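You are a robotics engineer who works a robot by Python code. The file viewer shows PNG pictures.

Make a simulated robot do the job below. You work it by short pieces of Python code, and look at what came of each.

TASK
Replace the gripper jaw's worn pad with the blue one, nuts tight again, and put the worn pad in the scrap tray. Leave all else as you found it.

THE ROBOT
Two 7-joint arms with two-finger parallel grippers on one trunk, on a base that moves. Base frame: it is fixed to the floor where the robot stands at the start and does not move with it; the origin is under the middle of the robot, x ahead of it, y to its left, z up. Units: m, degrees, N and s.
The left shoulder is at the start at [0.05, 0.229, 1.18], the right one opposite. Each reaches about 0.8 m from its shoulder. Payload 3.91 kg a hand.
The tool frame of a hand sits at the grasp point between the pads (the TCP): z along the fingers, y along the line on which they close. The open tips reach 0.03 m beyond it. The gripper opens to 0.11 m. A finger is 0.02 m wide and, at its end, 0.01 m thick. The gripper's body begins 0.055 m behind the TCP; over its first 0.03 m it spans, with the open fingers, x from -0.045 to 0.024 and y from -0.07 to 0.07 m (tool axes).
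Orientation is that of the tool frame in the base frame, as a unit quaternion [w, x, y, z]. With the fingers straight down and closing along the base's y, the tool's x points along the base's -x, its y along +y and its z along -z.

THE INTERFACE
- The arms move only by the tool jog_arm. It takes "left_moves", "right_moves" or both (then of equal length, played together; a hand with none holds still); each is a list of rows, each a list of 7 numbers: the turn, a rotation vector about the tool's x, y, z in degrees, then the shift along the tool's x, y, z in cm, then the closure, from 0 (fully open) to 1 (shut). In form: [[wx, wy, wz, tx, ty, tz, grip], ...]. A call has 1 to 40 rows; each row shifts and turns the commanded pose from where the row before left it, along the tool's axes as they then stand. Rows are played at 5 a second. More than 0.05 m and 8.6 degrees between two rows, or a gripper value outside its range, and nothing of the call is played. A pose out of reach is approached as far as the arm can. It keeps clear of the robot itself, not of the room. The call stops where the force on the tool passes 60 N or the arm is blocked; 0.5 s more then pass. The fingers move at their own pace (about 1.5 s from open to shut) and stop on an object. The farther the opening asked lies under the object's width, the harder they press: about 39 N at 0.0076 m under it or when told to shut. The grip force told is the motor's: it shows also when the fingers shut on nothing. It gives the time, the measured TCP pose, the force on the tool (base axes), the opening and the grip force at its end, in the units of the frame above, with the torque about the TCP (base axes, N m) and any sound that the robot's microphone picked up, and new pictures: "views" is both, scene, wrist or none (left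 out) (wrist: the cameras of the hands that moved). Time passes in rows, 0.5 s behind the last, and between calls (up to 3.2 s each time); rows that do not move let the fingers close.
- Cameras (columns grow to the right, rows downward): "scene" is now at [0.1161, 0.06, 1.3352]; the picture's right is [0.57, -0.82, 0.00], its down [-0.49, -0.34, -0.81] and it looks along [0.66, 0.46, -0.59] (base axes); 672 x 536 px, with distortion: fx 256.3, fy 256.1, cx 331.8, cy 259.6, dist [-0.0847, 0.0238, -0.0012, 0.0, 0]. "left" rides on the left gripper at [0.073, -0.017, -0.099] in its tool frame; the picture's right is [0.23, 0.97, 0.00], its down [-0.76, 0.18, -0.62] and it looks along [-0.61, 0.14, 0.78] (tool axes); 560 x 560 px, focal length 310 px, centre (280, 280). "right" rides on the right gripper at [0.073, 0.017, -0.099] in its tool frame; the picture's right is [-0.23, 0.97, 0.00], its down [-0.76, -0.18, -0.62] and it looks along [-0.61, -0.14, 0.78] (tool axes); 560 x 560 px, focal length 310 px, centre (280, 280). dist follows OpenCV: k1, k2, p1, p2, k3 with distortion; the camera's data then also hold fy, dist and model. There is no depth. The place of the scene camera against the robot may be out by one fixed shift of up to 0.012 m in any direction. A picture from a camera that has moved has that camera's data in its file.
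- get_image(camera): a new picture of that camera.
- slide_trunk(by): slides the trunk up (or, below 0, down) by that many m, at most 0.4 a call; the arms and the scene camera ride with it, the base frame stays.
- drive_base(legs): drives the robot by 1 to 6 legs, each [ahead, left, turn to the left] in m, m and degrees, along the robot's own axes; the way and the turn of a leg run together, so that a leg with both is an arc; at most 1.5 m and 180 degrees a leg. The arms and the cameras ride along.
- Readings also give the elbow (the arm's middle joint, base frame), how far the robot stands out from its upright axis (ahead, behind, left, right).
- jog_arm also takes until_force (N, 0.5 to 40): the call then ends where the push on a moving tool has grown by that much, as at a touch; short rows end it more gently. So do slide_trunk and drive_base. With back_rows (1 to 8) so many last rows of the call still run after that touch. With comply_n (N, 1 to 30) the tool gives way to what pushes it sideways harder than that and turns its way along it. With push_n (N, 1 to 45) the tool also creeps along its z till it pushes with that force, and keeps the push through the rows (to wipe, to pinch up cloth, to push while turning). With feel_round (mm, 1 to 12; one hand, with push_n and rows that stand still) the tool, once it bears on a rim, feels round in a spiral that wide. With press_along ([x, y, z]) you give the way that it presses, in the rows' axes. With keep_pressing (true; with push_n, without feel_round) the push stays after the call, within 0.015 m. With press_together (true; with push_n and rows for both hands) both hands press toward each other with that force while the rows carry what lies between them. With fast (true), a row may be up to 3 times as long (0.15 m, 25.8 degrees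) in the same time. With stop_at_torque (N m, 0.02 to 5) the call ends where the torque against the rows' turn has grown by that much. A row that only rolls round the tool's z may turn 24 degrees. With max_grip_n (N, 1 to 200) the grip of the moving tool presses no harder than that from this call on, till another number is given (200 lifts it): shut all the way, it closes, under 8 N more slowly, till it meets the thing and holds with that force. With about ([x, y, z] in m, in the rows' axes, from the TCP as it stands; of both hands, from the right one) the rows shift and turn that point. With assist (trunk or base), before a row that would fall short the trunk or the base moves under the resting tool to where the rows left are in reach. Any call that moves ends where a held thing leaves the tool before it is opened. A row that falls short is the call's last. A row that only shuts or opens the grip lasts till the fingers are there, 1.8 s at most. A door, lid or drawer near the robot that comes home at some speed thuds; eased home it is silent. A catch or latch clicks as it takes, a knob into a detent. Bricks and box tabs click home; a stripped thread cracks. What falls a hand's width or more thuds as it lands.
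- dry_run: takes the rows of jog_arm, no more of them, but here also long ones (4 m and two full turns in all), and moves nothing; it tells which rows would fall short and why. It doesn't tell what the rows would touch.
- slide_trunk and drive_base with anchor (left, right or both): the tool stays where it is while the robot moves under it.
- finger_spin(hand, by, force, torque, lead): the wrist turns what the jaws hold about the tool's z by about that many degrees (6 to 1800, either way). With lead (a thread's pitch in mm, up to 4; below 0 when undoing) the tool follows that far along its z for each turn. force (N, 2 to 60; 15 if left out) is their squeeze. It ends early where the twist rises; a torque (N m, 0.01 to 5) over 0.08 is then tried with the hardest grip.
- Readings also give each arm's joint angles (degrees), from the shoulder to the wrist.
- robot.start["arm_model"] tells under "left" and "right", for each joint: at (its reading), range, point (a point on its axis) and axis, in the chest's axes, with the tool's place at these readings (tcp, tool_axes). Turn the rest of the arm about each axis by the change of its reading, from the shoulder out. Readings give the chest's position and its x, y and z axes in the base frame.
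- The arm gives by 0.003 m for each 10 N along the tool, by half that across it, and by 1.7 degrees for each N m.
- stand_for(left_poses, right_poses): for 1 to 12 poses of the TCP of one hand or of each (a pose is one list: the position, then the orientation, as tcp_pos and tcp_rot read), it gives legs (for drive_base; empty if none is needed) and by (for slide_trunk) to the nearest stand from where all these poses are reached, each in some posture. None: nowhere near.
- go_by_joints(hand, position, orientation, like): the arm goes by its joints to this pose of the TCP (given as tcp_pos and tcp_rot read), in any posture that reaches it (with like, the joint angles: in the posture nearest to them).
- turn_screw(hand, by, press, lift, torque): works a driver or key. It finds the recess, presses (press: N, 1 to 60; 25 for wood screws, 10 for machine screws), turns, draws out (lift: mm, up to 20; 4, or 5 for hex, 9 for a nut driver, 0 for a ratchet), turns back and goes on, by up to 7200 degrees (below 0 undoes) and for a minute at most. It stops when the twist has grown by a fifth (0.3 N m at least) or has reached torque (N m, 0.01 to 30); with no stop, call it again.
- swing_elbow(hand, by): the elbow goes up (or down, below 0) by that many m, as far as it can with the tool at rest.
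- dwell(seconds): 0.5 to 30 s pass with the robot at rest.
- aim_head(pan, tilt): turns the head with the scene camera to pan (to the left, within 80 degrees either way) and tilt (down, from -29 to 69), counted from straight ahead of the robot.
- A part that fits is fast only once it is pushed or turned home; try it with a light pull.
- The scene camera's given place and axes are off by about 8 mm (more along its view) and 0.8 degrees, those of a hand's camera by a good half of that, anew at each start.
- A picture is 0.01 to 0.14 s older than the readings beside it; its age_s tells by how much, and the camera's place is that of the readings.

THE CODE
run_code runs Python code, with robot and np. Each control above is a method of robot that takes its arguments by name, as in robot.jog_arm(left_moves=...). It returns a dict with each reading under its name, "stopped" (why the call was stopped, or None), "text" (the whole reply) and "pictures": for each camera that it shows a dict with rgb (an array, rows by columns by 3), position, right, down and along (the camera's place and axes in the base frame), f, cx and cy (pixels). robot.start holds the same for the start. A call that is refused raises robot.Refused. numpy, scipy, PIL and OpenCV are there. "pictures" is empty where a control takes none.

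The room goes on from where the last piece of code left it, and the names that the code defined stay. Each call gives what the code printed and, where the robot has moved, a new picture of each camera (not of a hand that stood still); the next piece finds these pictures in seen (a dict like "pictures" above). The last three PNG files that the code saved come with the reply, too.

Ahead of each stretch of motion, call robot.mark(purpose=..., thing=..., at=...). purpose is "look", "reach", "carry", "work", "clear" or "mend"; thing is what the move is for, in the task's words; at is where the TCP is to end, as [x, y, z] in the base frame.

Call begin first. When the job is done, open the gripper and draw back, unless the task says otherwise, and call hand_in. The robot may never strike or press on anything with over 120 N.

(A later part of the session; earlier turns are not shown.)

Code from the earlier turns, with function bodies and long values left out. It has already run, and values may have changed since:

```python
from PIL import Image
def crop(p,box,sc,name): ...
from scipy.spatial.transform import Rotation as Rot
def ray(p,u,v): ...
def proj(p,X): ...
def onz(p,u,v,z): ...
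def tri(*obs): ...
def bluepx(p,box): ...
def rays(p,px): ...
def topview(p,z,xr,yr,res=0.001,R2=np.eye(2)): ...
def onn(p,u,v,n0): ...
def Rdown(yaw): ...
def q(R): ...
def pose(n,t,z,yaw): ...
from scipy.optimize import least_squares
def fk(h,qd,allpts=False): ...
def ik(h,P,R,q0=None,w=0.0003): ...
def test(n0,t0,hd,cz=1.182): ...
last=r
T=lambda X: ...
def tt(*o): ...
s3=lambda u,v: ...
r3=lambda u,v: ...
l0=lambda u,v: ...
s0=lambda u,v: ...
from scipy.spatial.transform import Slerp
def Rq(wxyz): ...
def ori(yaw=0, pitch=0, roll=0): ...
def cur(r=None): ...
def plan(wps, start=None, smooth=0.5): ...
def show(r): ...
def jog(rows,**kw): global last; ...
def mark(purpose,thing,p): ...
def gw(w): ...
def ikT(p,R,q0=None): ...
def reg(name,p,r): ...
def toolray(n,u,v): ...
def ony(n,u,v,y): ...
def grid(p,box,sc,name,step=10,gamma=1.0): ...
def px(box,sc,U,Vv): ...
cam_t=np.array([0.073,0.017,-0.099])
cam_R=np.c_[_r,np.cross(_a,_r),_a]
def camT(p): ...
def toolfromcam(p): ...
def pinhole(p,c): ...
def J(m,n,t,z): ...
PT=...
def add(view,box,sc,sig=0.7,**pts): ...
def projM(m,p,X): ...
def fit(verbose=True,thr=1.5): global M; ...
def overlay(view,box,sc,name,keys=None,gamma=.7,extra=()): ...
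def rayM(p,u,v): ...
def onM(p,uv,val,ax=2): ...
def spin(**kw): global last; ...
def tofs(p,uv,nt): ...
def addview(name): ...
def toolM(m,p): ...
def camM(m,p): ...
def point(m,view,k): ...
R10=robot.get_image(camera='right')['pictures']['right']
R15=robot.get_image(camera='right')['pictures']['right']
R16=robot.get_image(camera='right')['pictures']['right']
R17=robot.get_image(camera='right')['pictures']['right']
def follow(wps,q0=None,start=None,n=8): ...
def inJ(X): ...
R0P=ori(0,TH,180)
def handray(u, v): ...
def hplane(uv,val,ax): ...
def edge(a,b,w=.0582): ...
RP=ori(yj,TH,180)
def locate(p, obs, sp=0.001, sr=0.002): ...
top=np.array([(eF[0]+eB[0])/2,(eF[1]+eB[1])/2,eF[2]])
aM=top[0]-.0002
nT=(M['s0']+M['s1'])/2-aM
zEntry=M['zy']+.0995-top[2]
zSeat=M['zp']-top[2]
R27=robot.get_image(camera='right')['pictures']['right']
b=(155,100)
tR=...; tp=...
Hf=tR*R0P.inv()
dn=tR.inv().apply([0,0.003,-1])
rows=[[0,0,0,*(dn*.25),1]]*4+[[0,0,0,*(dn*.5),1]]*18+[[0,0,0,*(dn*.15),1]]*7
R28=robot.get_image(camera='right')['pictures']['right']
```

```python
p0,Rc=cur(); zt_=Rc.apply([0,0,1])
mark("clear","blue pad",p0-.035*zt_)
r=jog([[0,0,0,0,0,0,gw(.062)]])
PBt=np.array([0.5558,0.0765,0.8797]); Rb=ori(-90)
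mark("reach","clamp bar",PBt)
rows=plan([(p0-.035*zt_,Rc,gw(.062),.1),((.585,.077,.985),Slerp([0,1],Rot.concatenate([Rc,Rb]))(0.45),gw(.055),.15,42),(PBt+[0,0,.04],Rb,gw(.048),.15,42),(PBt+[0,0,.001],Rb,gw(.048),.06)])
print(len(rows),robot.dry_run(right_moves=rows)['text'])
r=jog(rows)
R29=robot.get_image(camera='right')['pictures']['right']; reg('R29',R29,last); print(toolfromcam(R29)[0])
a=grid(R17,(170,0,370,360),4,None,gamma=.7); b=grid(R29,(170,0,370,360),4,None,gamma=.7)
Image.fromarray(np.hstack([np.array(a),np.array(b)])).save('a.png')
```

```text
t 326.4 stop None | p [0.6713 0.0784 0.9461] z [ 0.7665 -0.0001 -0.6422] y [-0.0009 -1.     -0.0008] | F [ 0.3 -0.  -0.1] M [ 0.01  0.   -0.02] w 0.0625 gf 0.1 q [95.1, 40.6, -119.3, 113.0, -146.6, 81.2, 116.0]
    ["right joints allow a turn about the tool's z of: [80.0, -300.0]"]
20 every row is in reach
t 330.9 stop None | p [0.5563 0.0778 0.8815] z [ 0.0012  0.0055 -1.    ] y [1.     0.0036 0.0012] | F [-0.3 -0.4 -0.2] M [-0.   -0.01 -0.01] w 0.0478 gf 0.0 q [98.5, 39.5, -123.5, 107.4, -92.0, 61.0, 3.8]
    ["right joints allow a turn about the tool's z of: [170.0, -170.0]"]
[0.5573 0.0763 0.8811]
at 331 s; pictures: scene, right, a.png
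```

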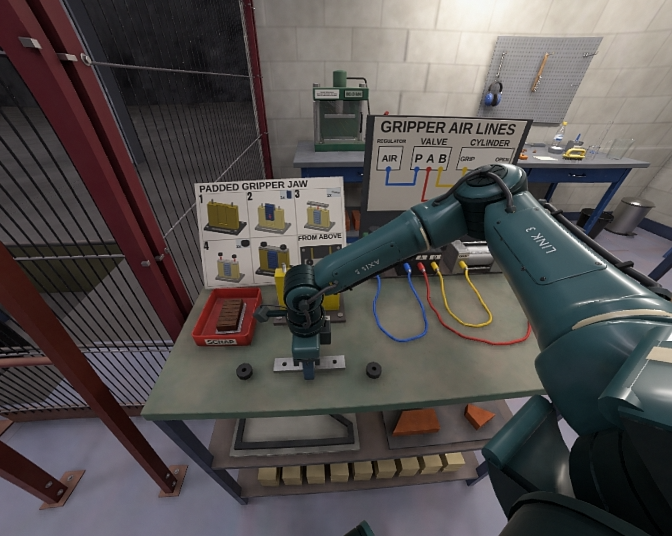

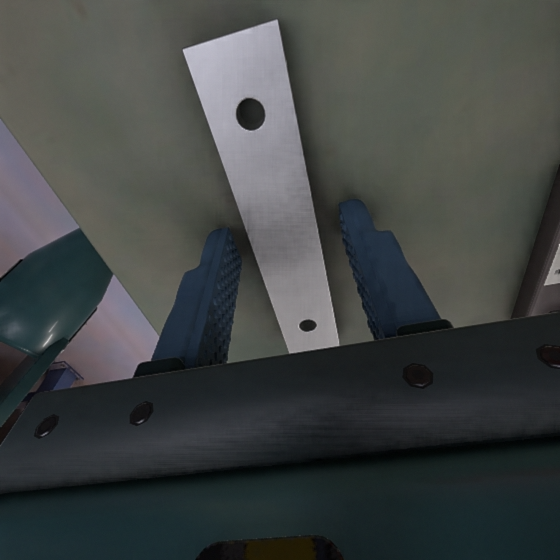

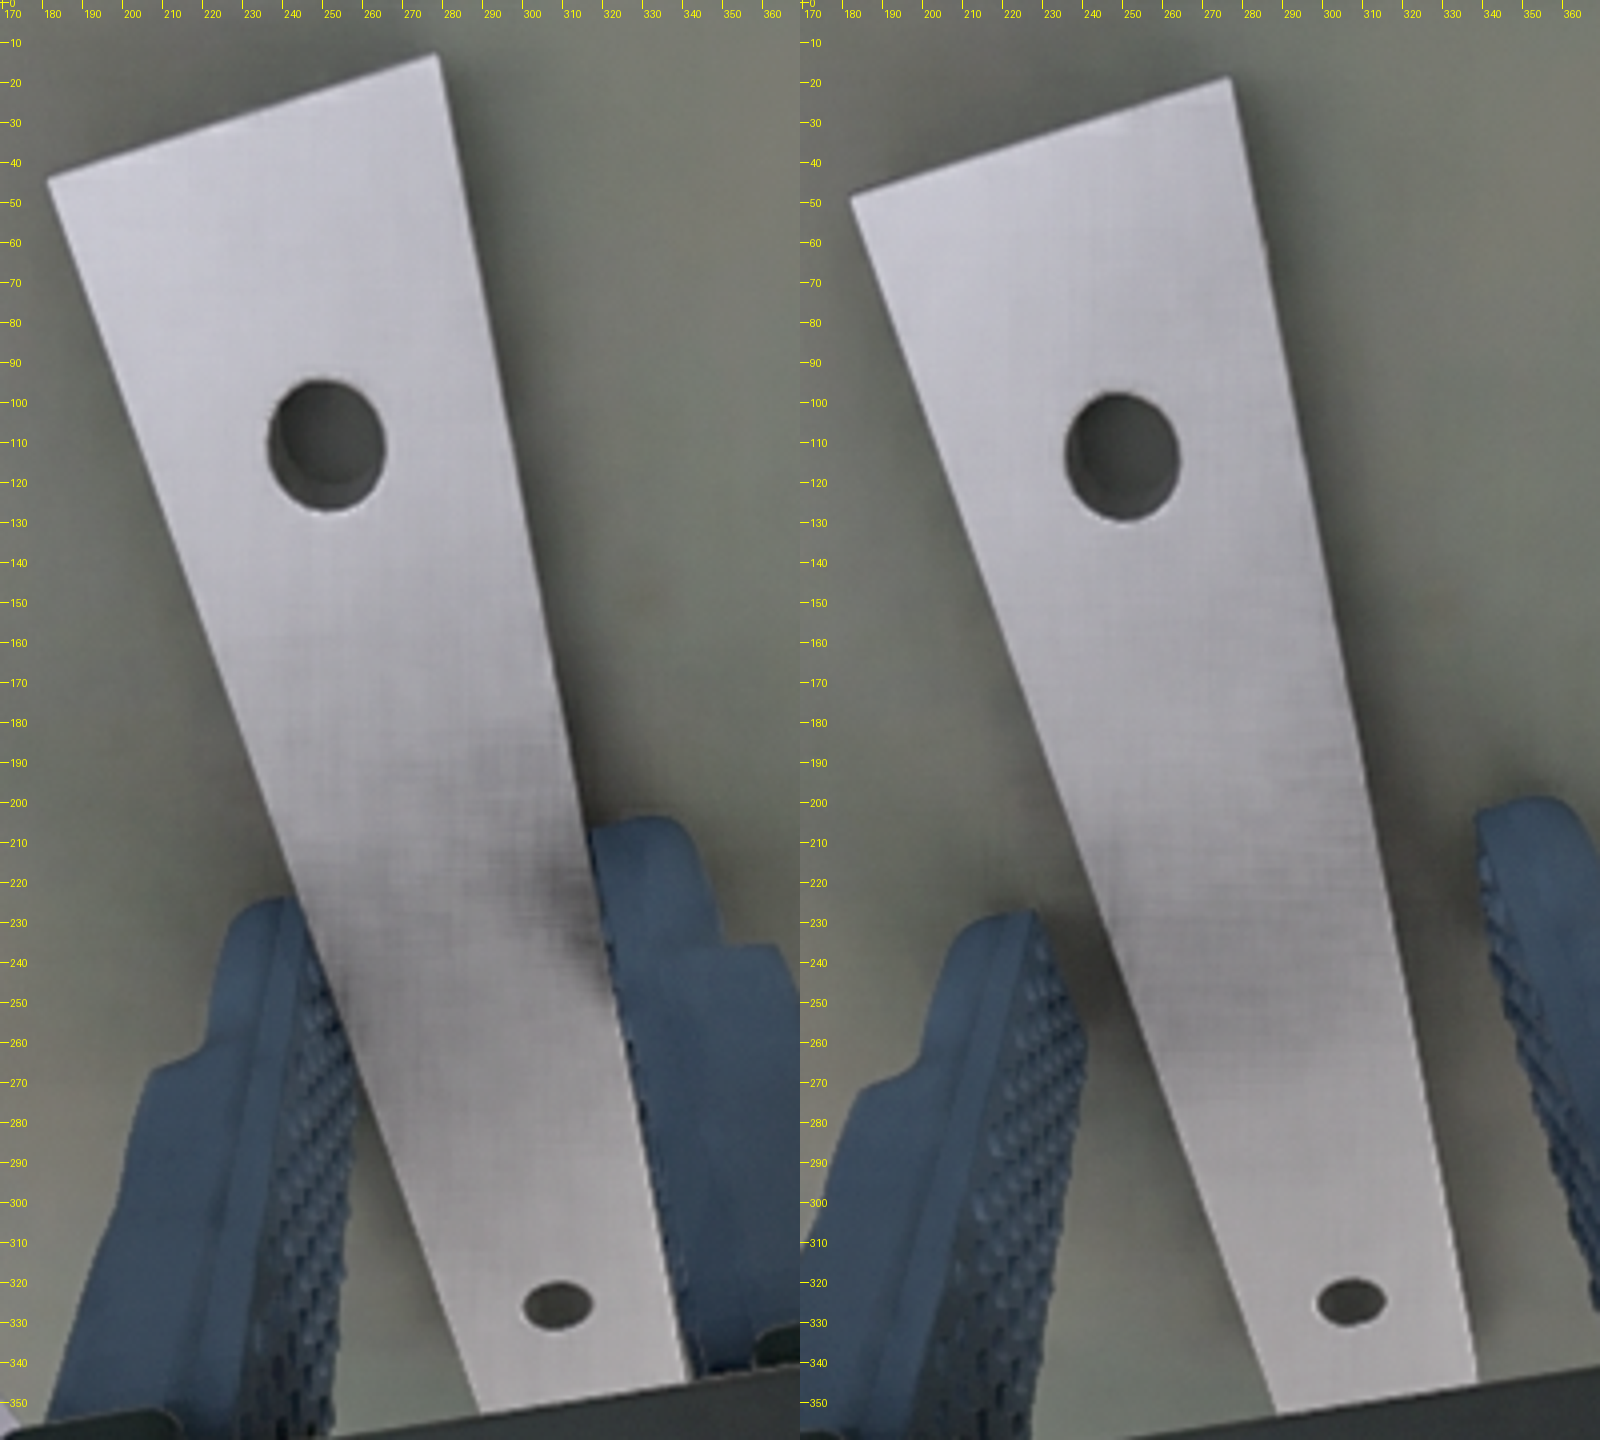

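```python
def tray_(u,v):
    o=cam_t+cam_R@np.array([M['hx'],M['hy'],M['hz']]); C=cam_R@Rot.from_rotvec([M['ha'],M['hb'],M['hc']]).as_matrix()
    return o,C@[(u-280)/310.2,(v-280)/310.2,1]
def tplane(uv,z):
    o,d=tray_(*uv); return o+d*(z-o[2])/d[2]
def barpose(a,b):
    z=least_squares(lambda z:np.linalg.norm(tplane(a,z[0])-tplane(b,z[0]))-2*M['nt'],[.02],x_scale=.01,xtol=1e-12,gtol=1e-14).x[0]
    A,B=tplane(a,z),tplane(b,z); return (A+B)/2,np.degrees(np.arctan2((A-B)[1],(A-B)[0]))
b=(170,0)
o=barpose(px(b,4,327,445),px(b,4,558,1305)); n=barpose(px(b,4,323,456),px(b,4,551,1302)); print(o,n)
dd=(n[0]-o[0])*100; dd[2]=min(dd[2],.18); print(dd)
r=jog([[0,0,0,*dd,gw(.04)],[0,0,0,0,0,0,1],[0,0,0,0,0,0,1]])
R30=robot.get_image(camera='right')['pictures']['right']; reg('R30',R30,last)
assert 0.027<r['right_grip_width']<0.032
yb=-90+np.degrees(M['yaw']); B=J(M,M['nn'],0,1.0094)
mark("carry","clamp bar",B)
p0,Rc=cur()
rows=plan([(p0+[0,0,.06],Rc,1,.12),((.63,.077,1.055),ori(yb),1,.16),(B+[-.01,0,.05],ori(yb),1,.13),(B+[0,0,.031],ori(yb),1,.05)])
print(len(rows),robot.dry_run(right_moves=rows)['text'])
r=jog(rows)
R31=robot.get_image(camera='right')['pictures']['right']; reg('R31',R31,last); print(toolfromcam(R31)[0])
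a=grid(R16,(170,0,380,360),4,None,gamma=.7); b=grid(R31,(170,0,380,360),4,None,gamma=.7)
Image.fromarray(np.hstack([np.array(a),np.array(b)])).save('a.png')
```

```text
(array([-0.0005,  0.    ,  0.0212]), np.float64(-0.034308080528276615)) (array([-0.0014, -0.0008,  0.0228]), np.float64(0.10300990183234515))
[-0.0963 -0.0876  0.1621]
t 332.2 stop None | p [0.5557 0.0773 0.8805] z [ 0.0023  0.0038 -1.    ] y [1.     0.0036 0.0023] | F [-0.3 -1.1  3.2] M [-0.02  0.01 -0.01] w 0.0296 gf 39.2 q [98.4, 39.6, -123.6, 107.7, -92.4, 60.8, 4.0]
    ["right joints allow a turn about the tool's z of: [170.0, -170.0]"]
15 every row is in reach
t 335.6 stop None | p [0.7203 0.0755 1.0394] z [-0.0023 -0.0038 -1.    ] y [ 1.      0.0019 -0.0023] | F [-0.  -0.1 -3.3] M [-0.01  0.   -0.02] w 0.0296 gf 38.8 q [108.5, 35.6, -114.2, 71.3, -71.6, 83.0, -31.4]
    ["right joints allow a turn about the tool's z of: [210.0, -140.0]"]
[0.7196 0.0748 1.039 ]
at 336 s; pictures: scene, right, a.png
```

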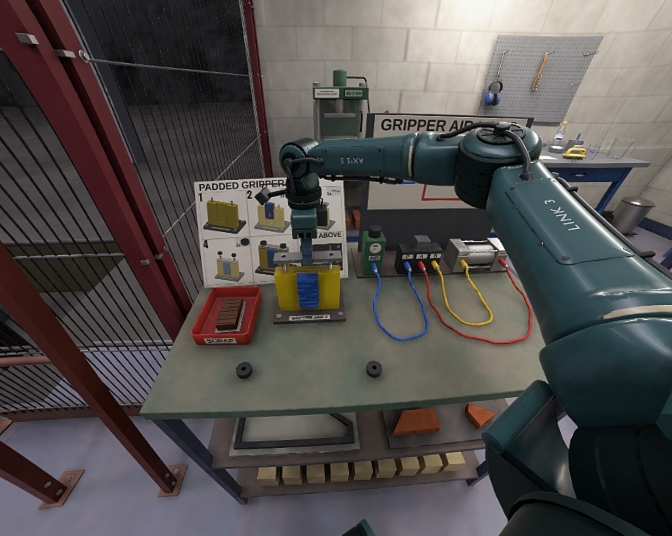

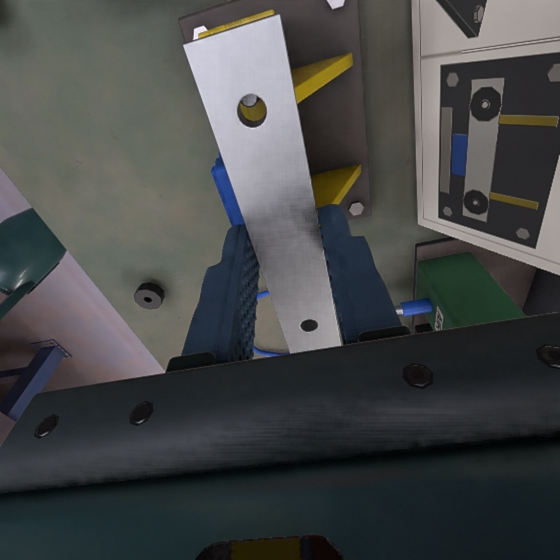

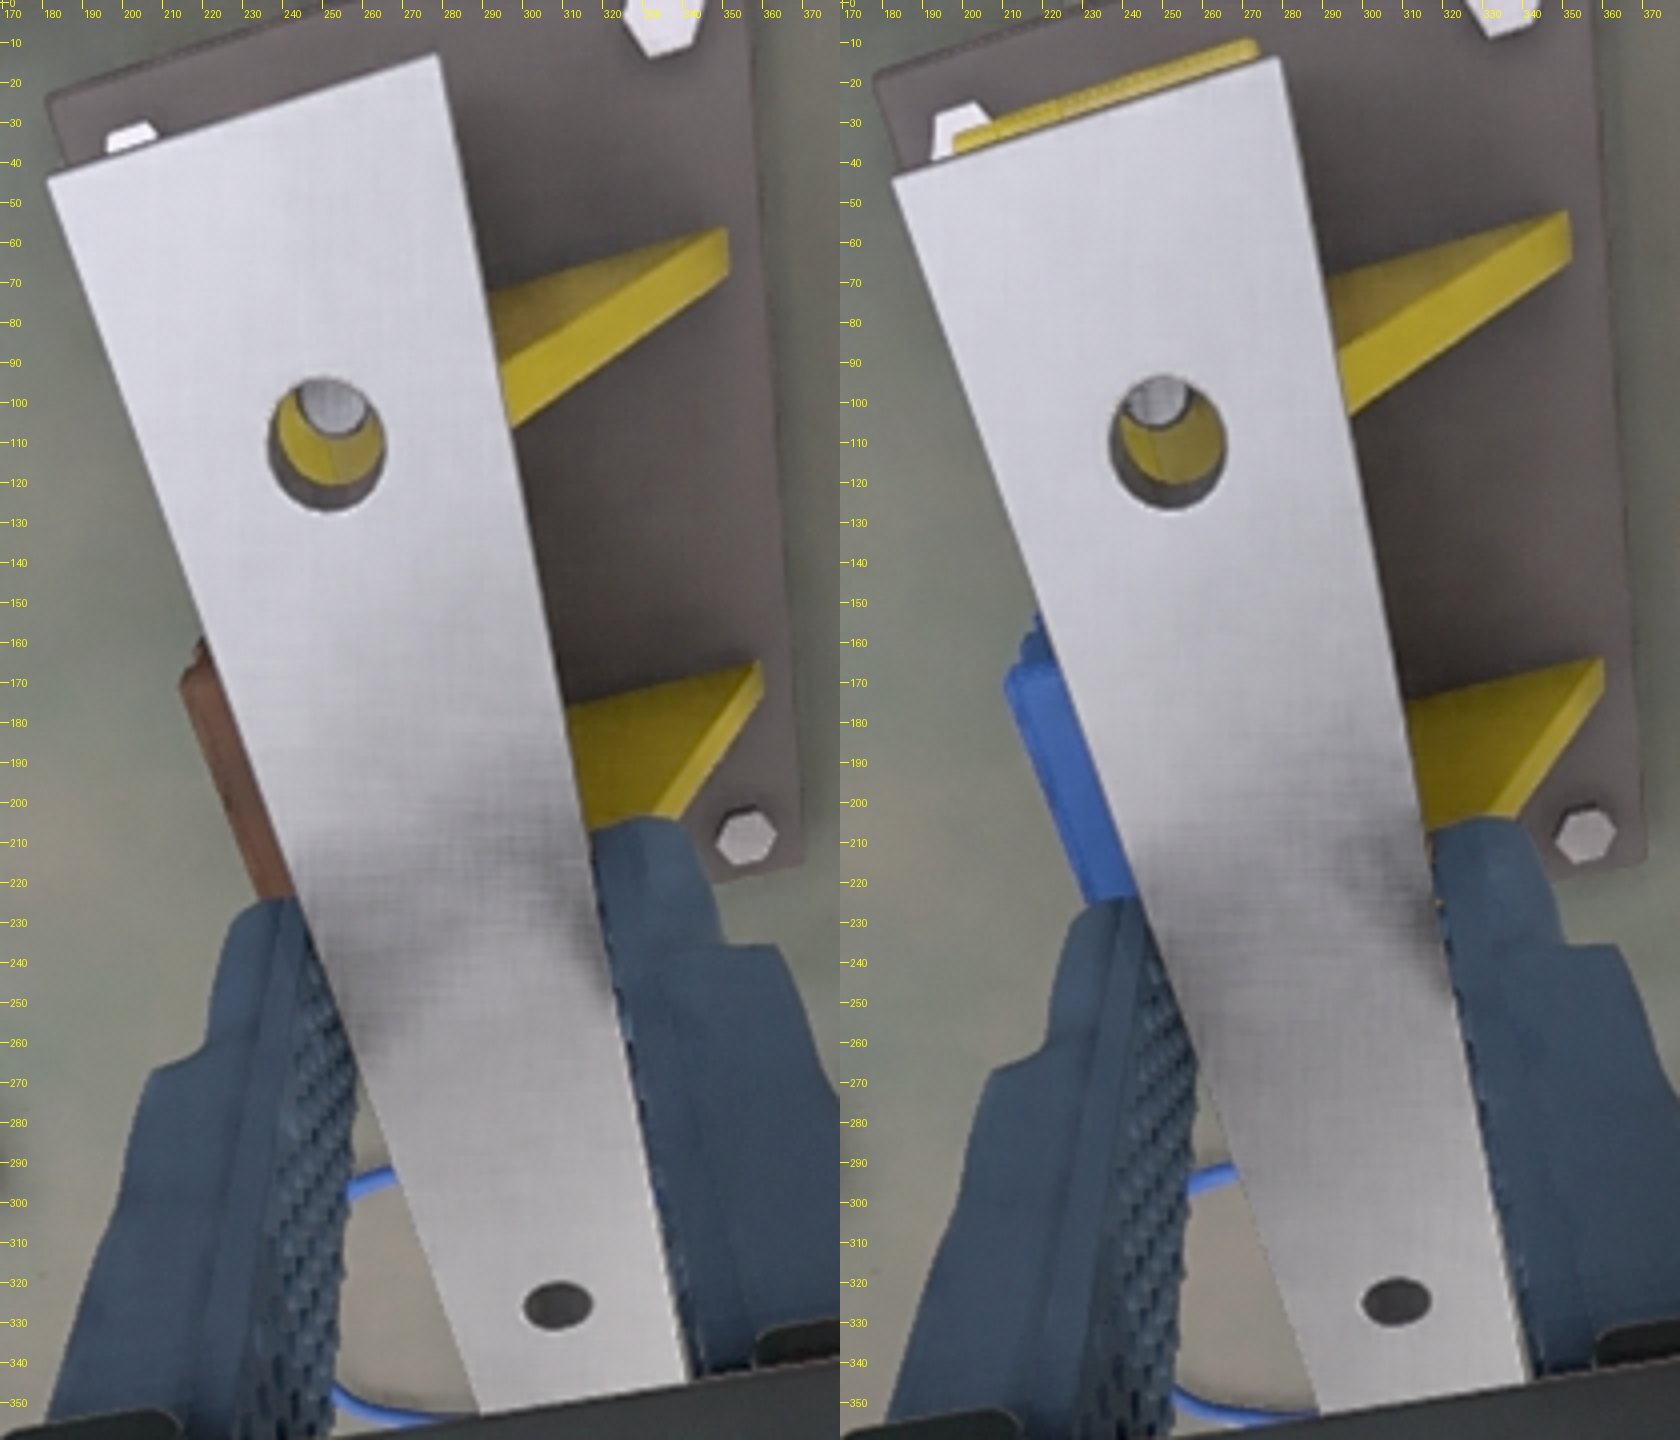

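```python
b=(170,0)
def holes(tp,tR,a,b_):
    c,yw=barpose(a,b_); h=np.array([np.cos(np.radians(yw)),np.sin(np.radians(yw)),0])*M['nt']
    return inJ(tp+tR.apply(c+h)),inJ(tp+tR.apply(c-h))
t16=locate(R16,[(k,px(b,4,*w)) for k,w in dict(studL=(333,396),baseFL=(46,100),scBR=(746,837)).items()])
print(holes(*t16,px(b,4,327,445),px(b,4,558,1305)))
tp,tR=locate(R31,[(k,px(b,4,*w)) for k,w in dict(studL=(317,388),baseFL=(32,81),scBR=(746,836),yTL=(112,133),yTBL=(414,37)).items()])
hl,hr=holes(tp,tR,px(b,4,328,443),px(b,4,557,1302)); print(hl,hr,'want',M['nn'],M['nt'],tR.apply([0,0,1]))
```

```text
resid px [ 0.3 -0.1 -0.4 -0.1 -0.3  0.2] corr [ 0.0001  0.001   0.0003  0.0006  0.0015 -0.0007]
(array([0.0159, 0.0521, 1.022 ]), array([ 0.0159, -0.0532,  1.0216]))
resid px [-0.6 -0.7 -0.5 -0.6 -0.1  0.1  0.1  0.7  0.9  0.2] corr [ 0.0009  0.0007 -0.0001  0.0012  0.0003 -0.0012]
[0.0171 0.0504 1.0169] [ 0.0171 -0.0549  1.0172] want 0.015527989981199758 0.052659397507513674 [-0.0003 -0.0022 -1.    ]
at 336 s; pictures: none, as the robot has not moved
```

```python
c=tR.inv().apply([-.14,.21,-.08]); dn=tR.inv().apply([0,0,-1])
r=jog([[0,0,0,*c,1]]+[[0,0,0,*(dn*.2),1]]*4+[[0,0,0,*(dn*.45),1]]*4+[[0,0,0,*(dn*.15),1]]*5,until_force=7)
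R32=robot.get_image(camera='right')['pictures']['right']; reg('R32',R32,last); print(toolfromcam(R32)[0])
a=grid(R15,(170,0,380,360),4,None,gamma=.7); b=grid(R32,(170,0,380,360),4,None,gamma=.7)
Image.fromarray(np.hstack([np.array(a),np.array(b)])).save('a.png')
```

```text
t 338.8 stop stopped in row 14 (right hand): the force on the tool changed by as much as was asked; the commanded pose now lies on the row's line, as far along as the tool got | p [0.7181 0.0777 1.0097] z [ 0.0012  0.0055 -1.    ] y [1.     0.0019 0.0012] | F [-0.2 -0.2 -2.2] M [-0.04 -0.01 -0.02] w 0.0296 gf 38.7 q [105.6, 36.0, -114.4, 72.6, -73.1, 79.5, -30.3]
    ["right joints allow a turn about the tool's z of: [210.0, -140.0]", "stopped in row 14 (right hand): the force on the tool changed by as much as was asked; the commanded pose now lies on the row's line, as far along as the tool got"]
[0.7175 0.0767 1.0095]
at 339 s; pictures: scene, right, a.png
```

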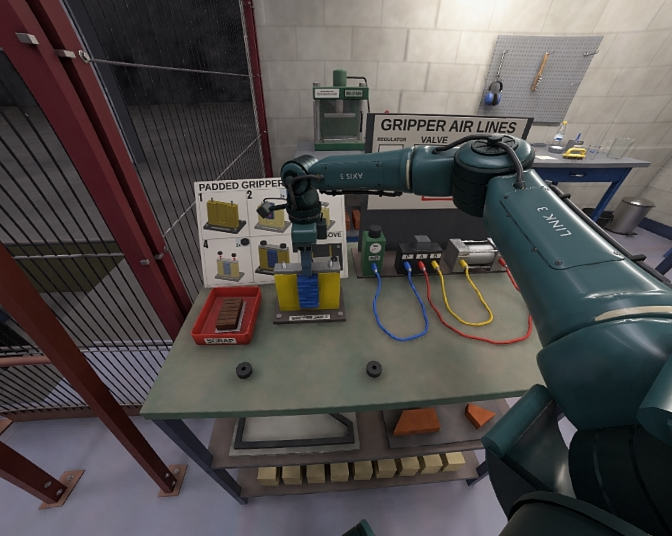

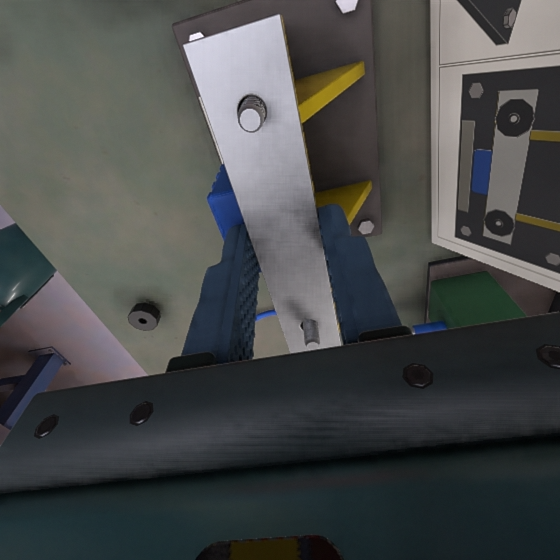

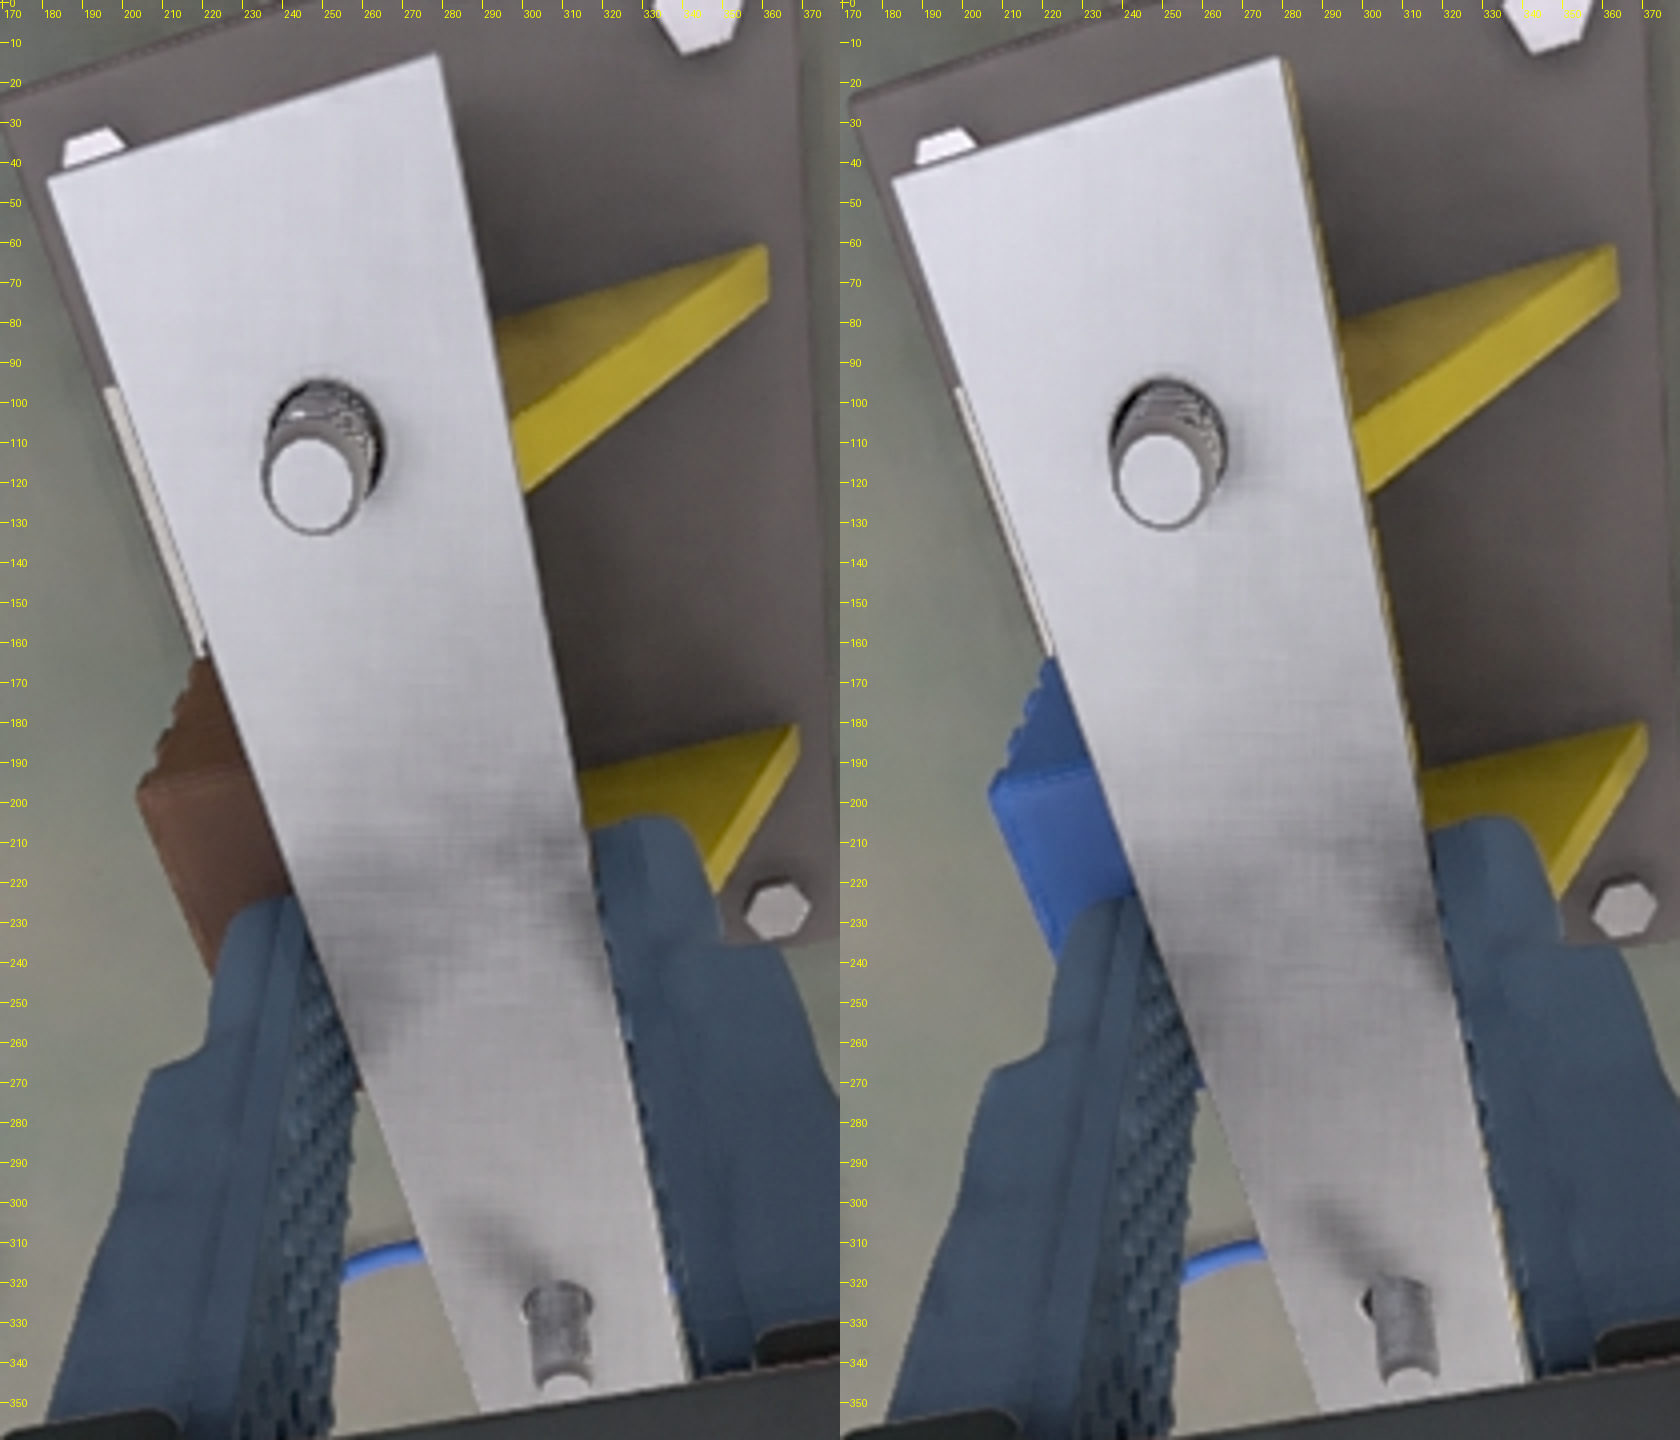

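```python
p0,Rc=cur()
mark("clear","clamp bar",p0+[0,0,.04])
r=jog([[0,0,0,0,.07,0,1],[0,0,0,0,0,0,gw(.05)]])
PN=np.array([0.5378,0.2095,0.8825])
mark("reach","left nut",PN)
rows=plan([(p0+[0,0,.04],Rc,gw(.05),.1),((.63,.14,1.045),ori(-60),gw(.05),.17),(PN+[0,0,.045],ori(-20),gw(.05),.17),(PN,ori(-20),gw(.05),.06)])
print(len(rows),robot.dry_run(right_moves=rows)['text'])
r=jog(rows)
R33=robot.get_image(camera='right')['pictures']['right']; reg('R33',R33,last); print(toolfromcam(R33)[0])
a=grid(R10,(220,180,360,310),6,None,gamma=.55); b=grid(R33,(220,180,360,310),6,None,gamma=.55)
Image.fromarray(np.hstack([np.array(a),np.array(b)])).save('a.png')
```

```text
t 339.5 stop None | p [0.7182 0.0772 1.0111] z [ 0.  0. -1.] y [ 1.     -0.0009  0.    ] | F [ 0.6  0.4 -0.6] M [0.   0.01 0.  ] w 0.0507 gf 0.1 q [105.6, 35.9, -114.6, 72.4, -73.2, 79.8, -30.3]
    ["right joints allow a turn about the tool's z of: [210.0, -140.0]"]
18 every row is in reach
t 343.5 stop None | p [0.5367 0.2092 0.8822] z [-0.0041 -0.0048 -1.    ] y [ 0.3436  0.9391 -0.0059] | F [0.8 0.2 0. ] M [-0.04  0.01 -0.01] w 0.0507 gf 0.0 q [91.3, 17.5, -113.7, 87.8, -87.4, 67.0, -63.0]
    ["right joints allow a turn about the tool's z of: [240.0, -100.0]"]
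[0.5361 0.2084 0.882 ]
at 344 s; pictures: scene, right, a.png
```

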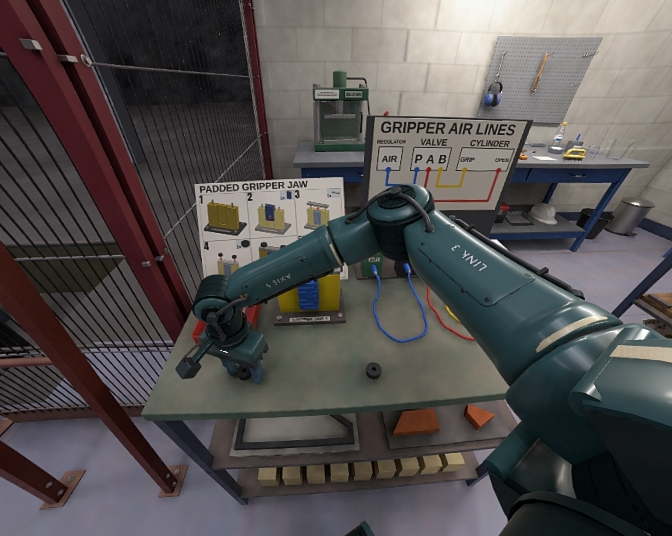

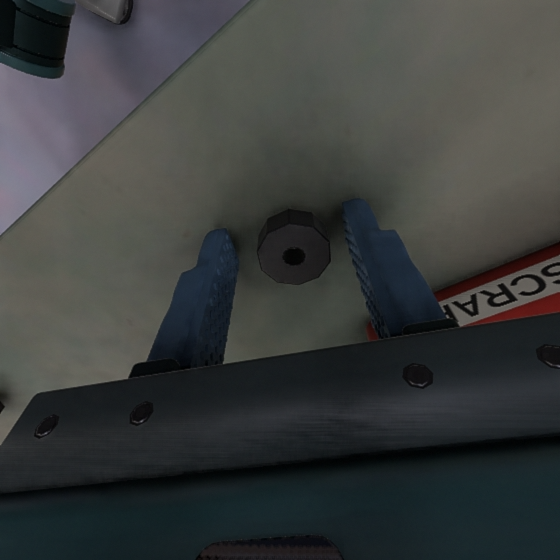

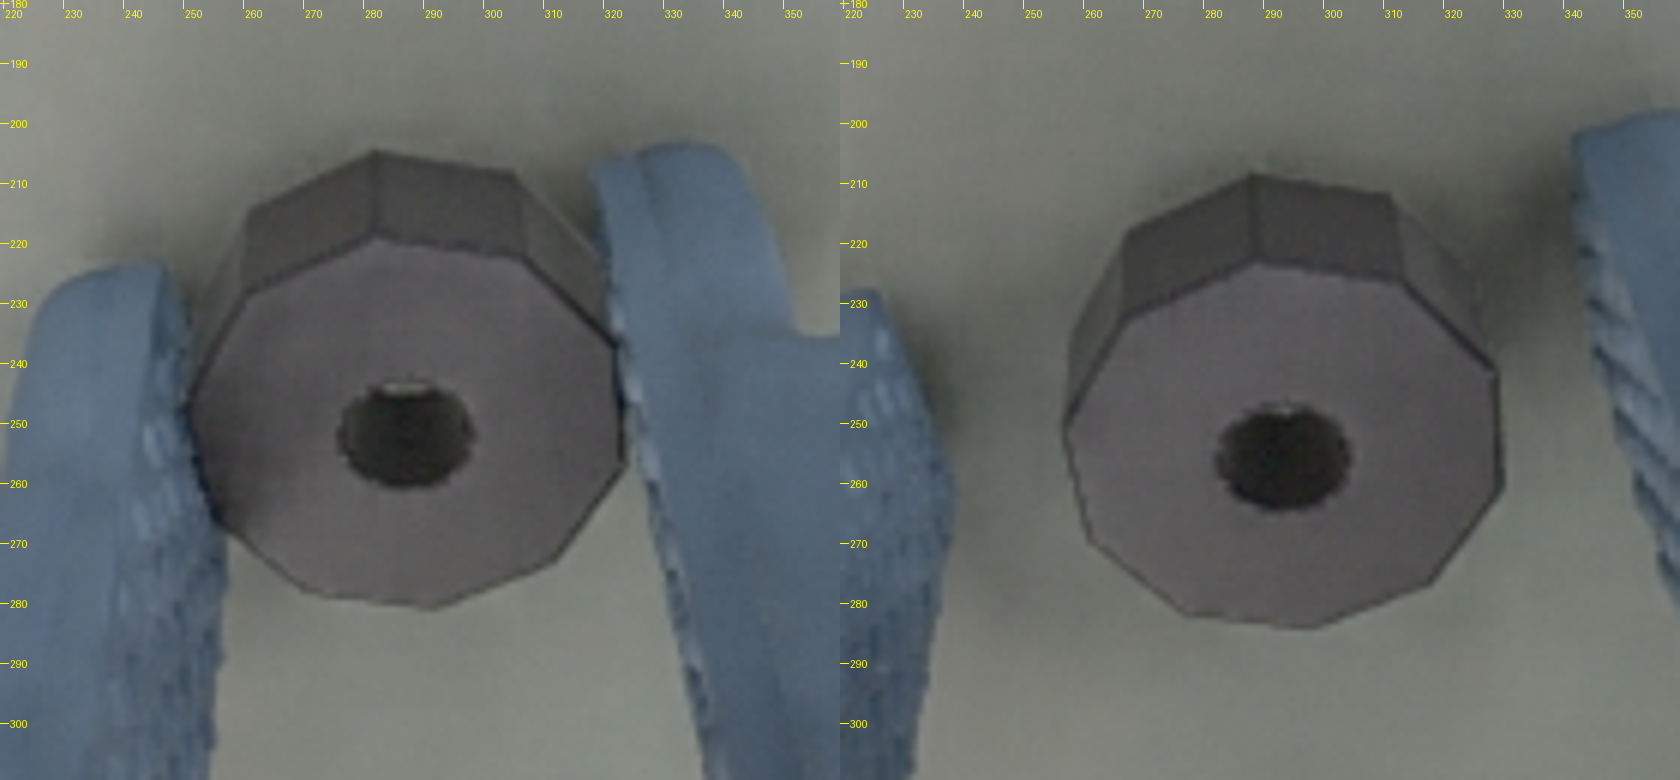

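```python
def nutpose(pts,rad=.0158):
    def f(x):
        P=np.array([tplane(p,x[2]) for p in pts]); return np.linalg.norm(P[:,:2]-x[:2],axis=1)-rad
    return least_squares(f,[0,0,.015],x_scale=.001,xtol=1e-12,gtol=1e-14).x
b=(220,180)
v10=[px(b,6,*w) for w in [(375,236),(522,258),(617,349),(624,462),(553,563),(434,610),(307,594),(190,400),(247,293)]]
v33=[px(b,6,*w) for w in [(416,260),(563,283),(657,374),(664,487),(592,584),(472,630),(345,615),(249,542),(224,426),(287,319)]]
print(nutpose(v10),tplane(px(b,6,405,435),.0155)); n=nutpose(v33); print(n,tplane(px(b,6,444,458),.0145))
n=tplane(px(b,6,444,458),.0148)
r=jog([[0,0,0,n[0]*100,n[1]*100,0,gw(.04)],[0,0,0,0,0,0,1],[0,0,0,0,0,0,1]])
assert 0.028<r['right_grip_width']<0.034
nL=PT['nutL'](M); 
mark("carry","left nut",(nL[0],nL[1],1.026))
p0,Rc=cur()
rows=plan([(p0+[0,0,.06],Rc,1,.12),((.63,.17,1.06),ori(-20),1,.16),((nL[0]-.008,nL[1],1.06),ori(-20),1,.13),((nL[0],nL[1],1.043),ori(-20),1,.05)])
print(len(rows),robot.dry_run(right_moves=rows)['text'])
r=jog(rows)
R34=robot.get_image(camera='right')['pictures']['right']; reg('R34',R34,last); print(toolfromcam(R34)[0])
overlay('R34',(90,20,400,320),4,'a.png',keys=['studR','studL','yTR','yTL','barFL','barBL','scFL','scFR','scBL','lBL','lFL','lBR','lFR','baseFL','yFL'],gamma=.6)
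grid(R34,(220,180,360,310),6,'b.png',gamma=.55)
```

```text
[-0.002  -0.0003  0.0175] [-0.0005 -0.0002  0.0155]
[-0.0037  0.0021  0.0162] [-0.0023  0.0021  0.0145]
t 344.4 stop None | p [0.5393 0.21   0.8815] z [-0.0041 -0.0048 -1.    ] y [ 0.3436  0.9391 -0.0059] | F [-0.6  1.4  1.2] M [ 0.01  0.   -0.01] w 0.0307 gf 39.5 q [91.1, 17.3, -113.6, 86.9, -87.3, 67.1, -63.7]
    ["right joints allow a turn about the tool's z of: [240.0, -100.0]"]
16 every row is in reach
t 348.0 stop None | p [0.7209 0.1275 1.0429] z [ 0.0049  0.0066 -1.    ] y [0.3436 0.9391 0.0079] | F [-0.4 -0.1  0.5] M [-0.03 -0.03  0.02] w 0.0307 gf 38.7 q [102.4, 27.6, -105.8, 62.2, -75.6, 86.2, -99.9]
    ["right joints allow a turn about the tool's z of: [280.0, -70.0]"]
[0.7208 0.1279 1.0433]
at 348 s; pictures: scene, right, a.png, b.png
```

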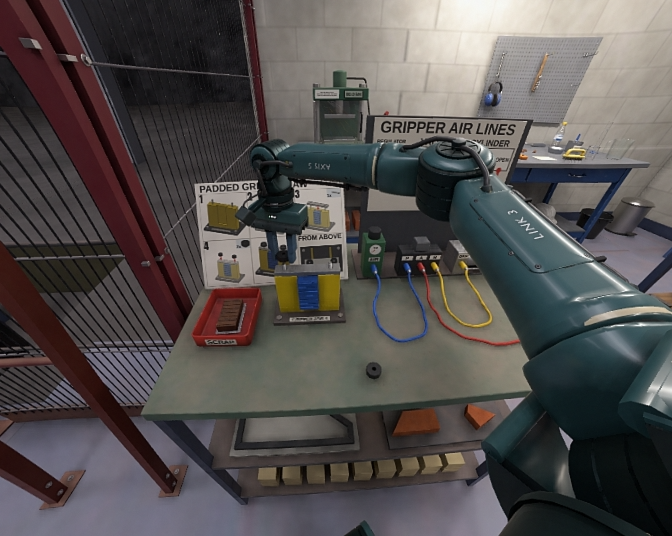

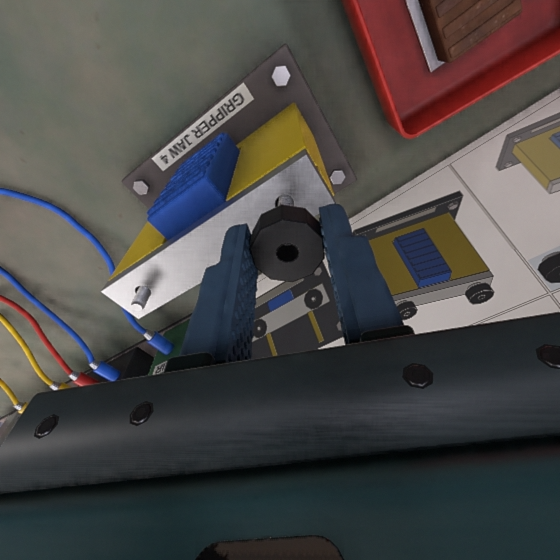

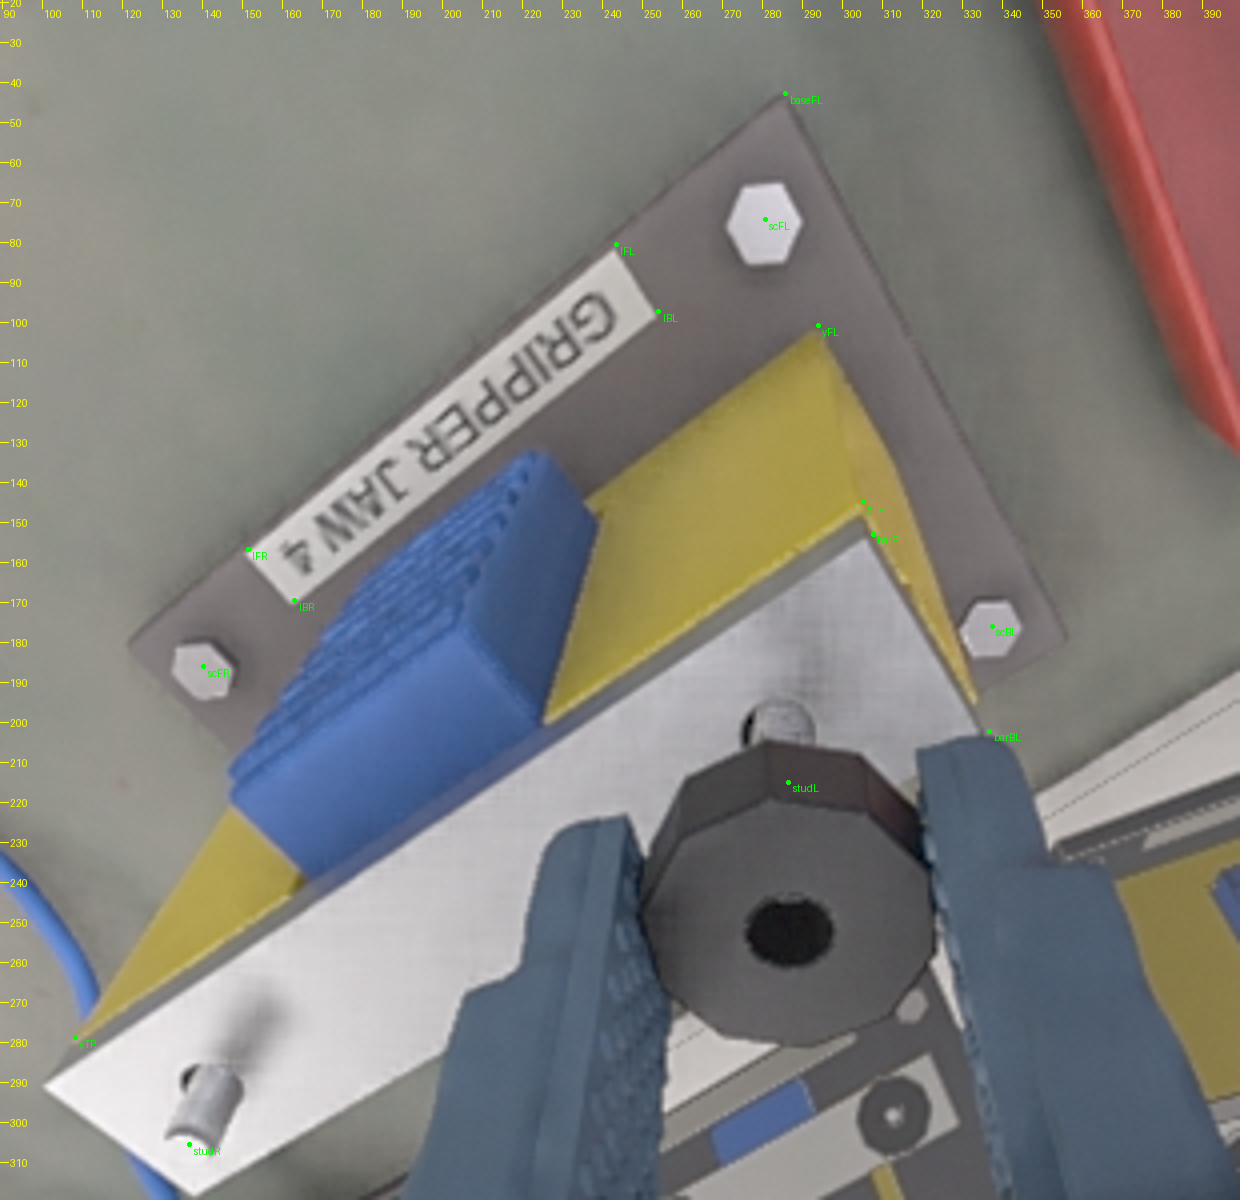

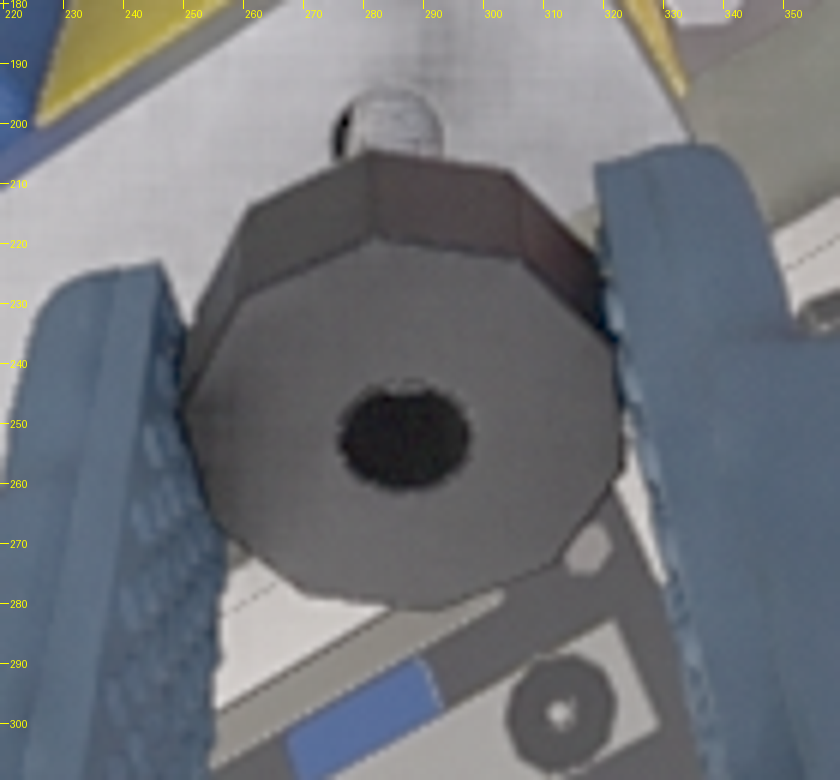

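```python
b=(90,20)
tp,tR=locate(R34,[(k,px(b,4,*w)) for k,w in dict(scFL=(764,223),scBL=(991,629),scFR=(202,671),lFL=(614,249),lBL=(657,316),lFR=(245,552),lBR=(292,605),yFL=(817,329),yTL=(861,506),studR=(187,1147)).items()])
nh=tplane(px((220,180),6,404,437),.0150); print(nh,tp,tR.apply([0,0,1]),inJ(tp+tR.apply(nh+[0,0,.0186])))
Rg=ori(-20); tgt=np.array([nL[0],nL[1],0])-Rg.apply([nh[0],nh[1],0]); tgt[2]=tp[2]-.003
dR=np.degrees((tR.inv()*Rg).as_rotvec()); c=tR.inv().apply(tgt-tp)*100; print(dR,c)
r=jog([[*dR,*c,1]]+[[0,0,0,0,0,.2,1]]*5+[[0,0,0,0,0,.12,1]]*9,until_force=4)
R35=robot.get_image(camera='right')['pictures']['right']; reg('R35',R35,last); print(toolfromcam(R35)[0])
grid(R35,(220,160,360,310),6,'b.png',gamma=.55)
```

```text
resid px [-0.2  0.1 -0.2  0.1  0.  -0.3  0.1 -0.2 -0.  -0.2  0.4  0.2  0.3 -0.3
 -0.2 -0.  -0.1 -0.   0.1  0.4] corr [-0.0002  0.0004 -0.0003  0.001   0.0004  0.0003]
[-0.0003 -0.0002  0.015 ] [0.7206 0.1283 1.043 ] [ 0.0023  0.005  -1.    ] [0.0176 0.0509 1.0094]
[0.3163 0.0242 0.0675] [0.2577 0.1094 0.3005]
t 350.9 stop stopped in row 12 (right hand): the force on the tool changed by as much as was asked; the commanded pose now lies on the row's line, as far along as the tool got | p [0.7189 0.1304 1.0279] z [ 0.0022 -0.0052 -1.    ] y [ 0.3418  0.9398 -0.0042] | F [ 0.  -2.3  0.3] M [-0.07  0.06 -0.01] w 0.0307 gf 38.9 q [101.0, 27.1, -106.1, 62.5, -76.4, 85.1, -99.1]
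    ["right joints allow a turn about the tool's z of: [280.0, -70.0]", "stopped in row 12 (right hand): the force on the tool changed by as much as was asked; the commanded pose now lies on the row's line, as far along as the tool got"]
[0.7171 0.131  1.026 ]
at 351 s; pictures: scene, right, b.png
```

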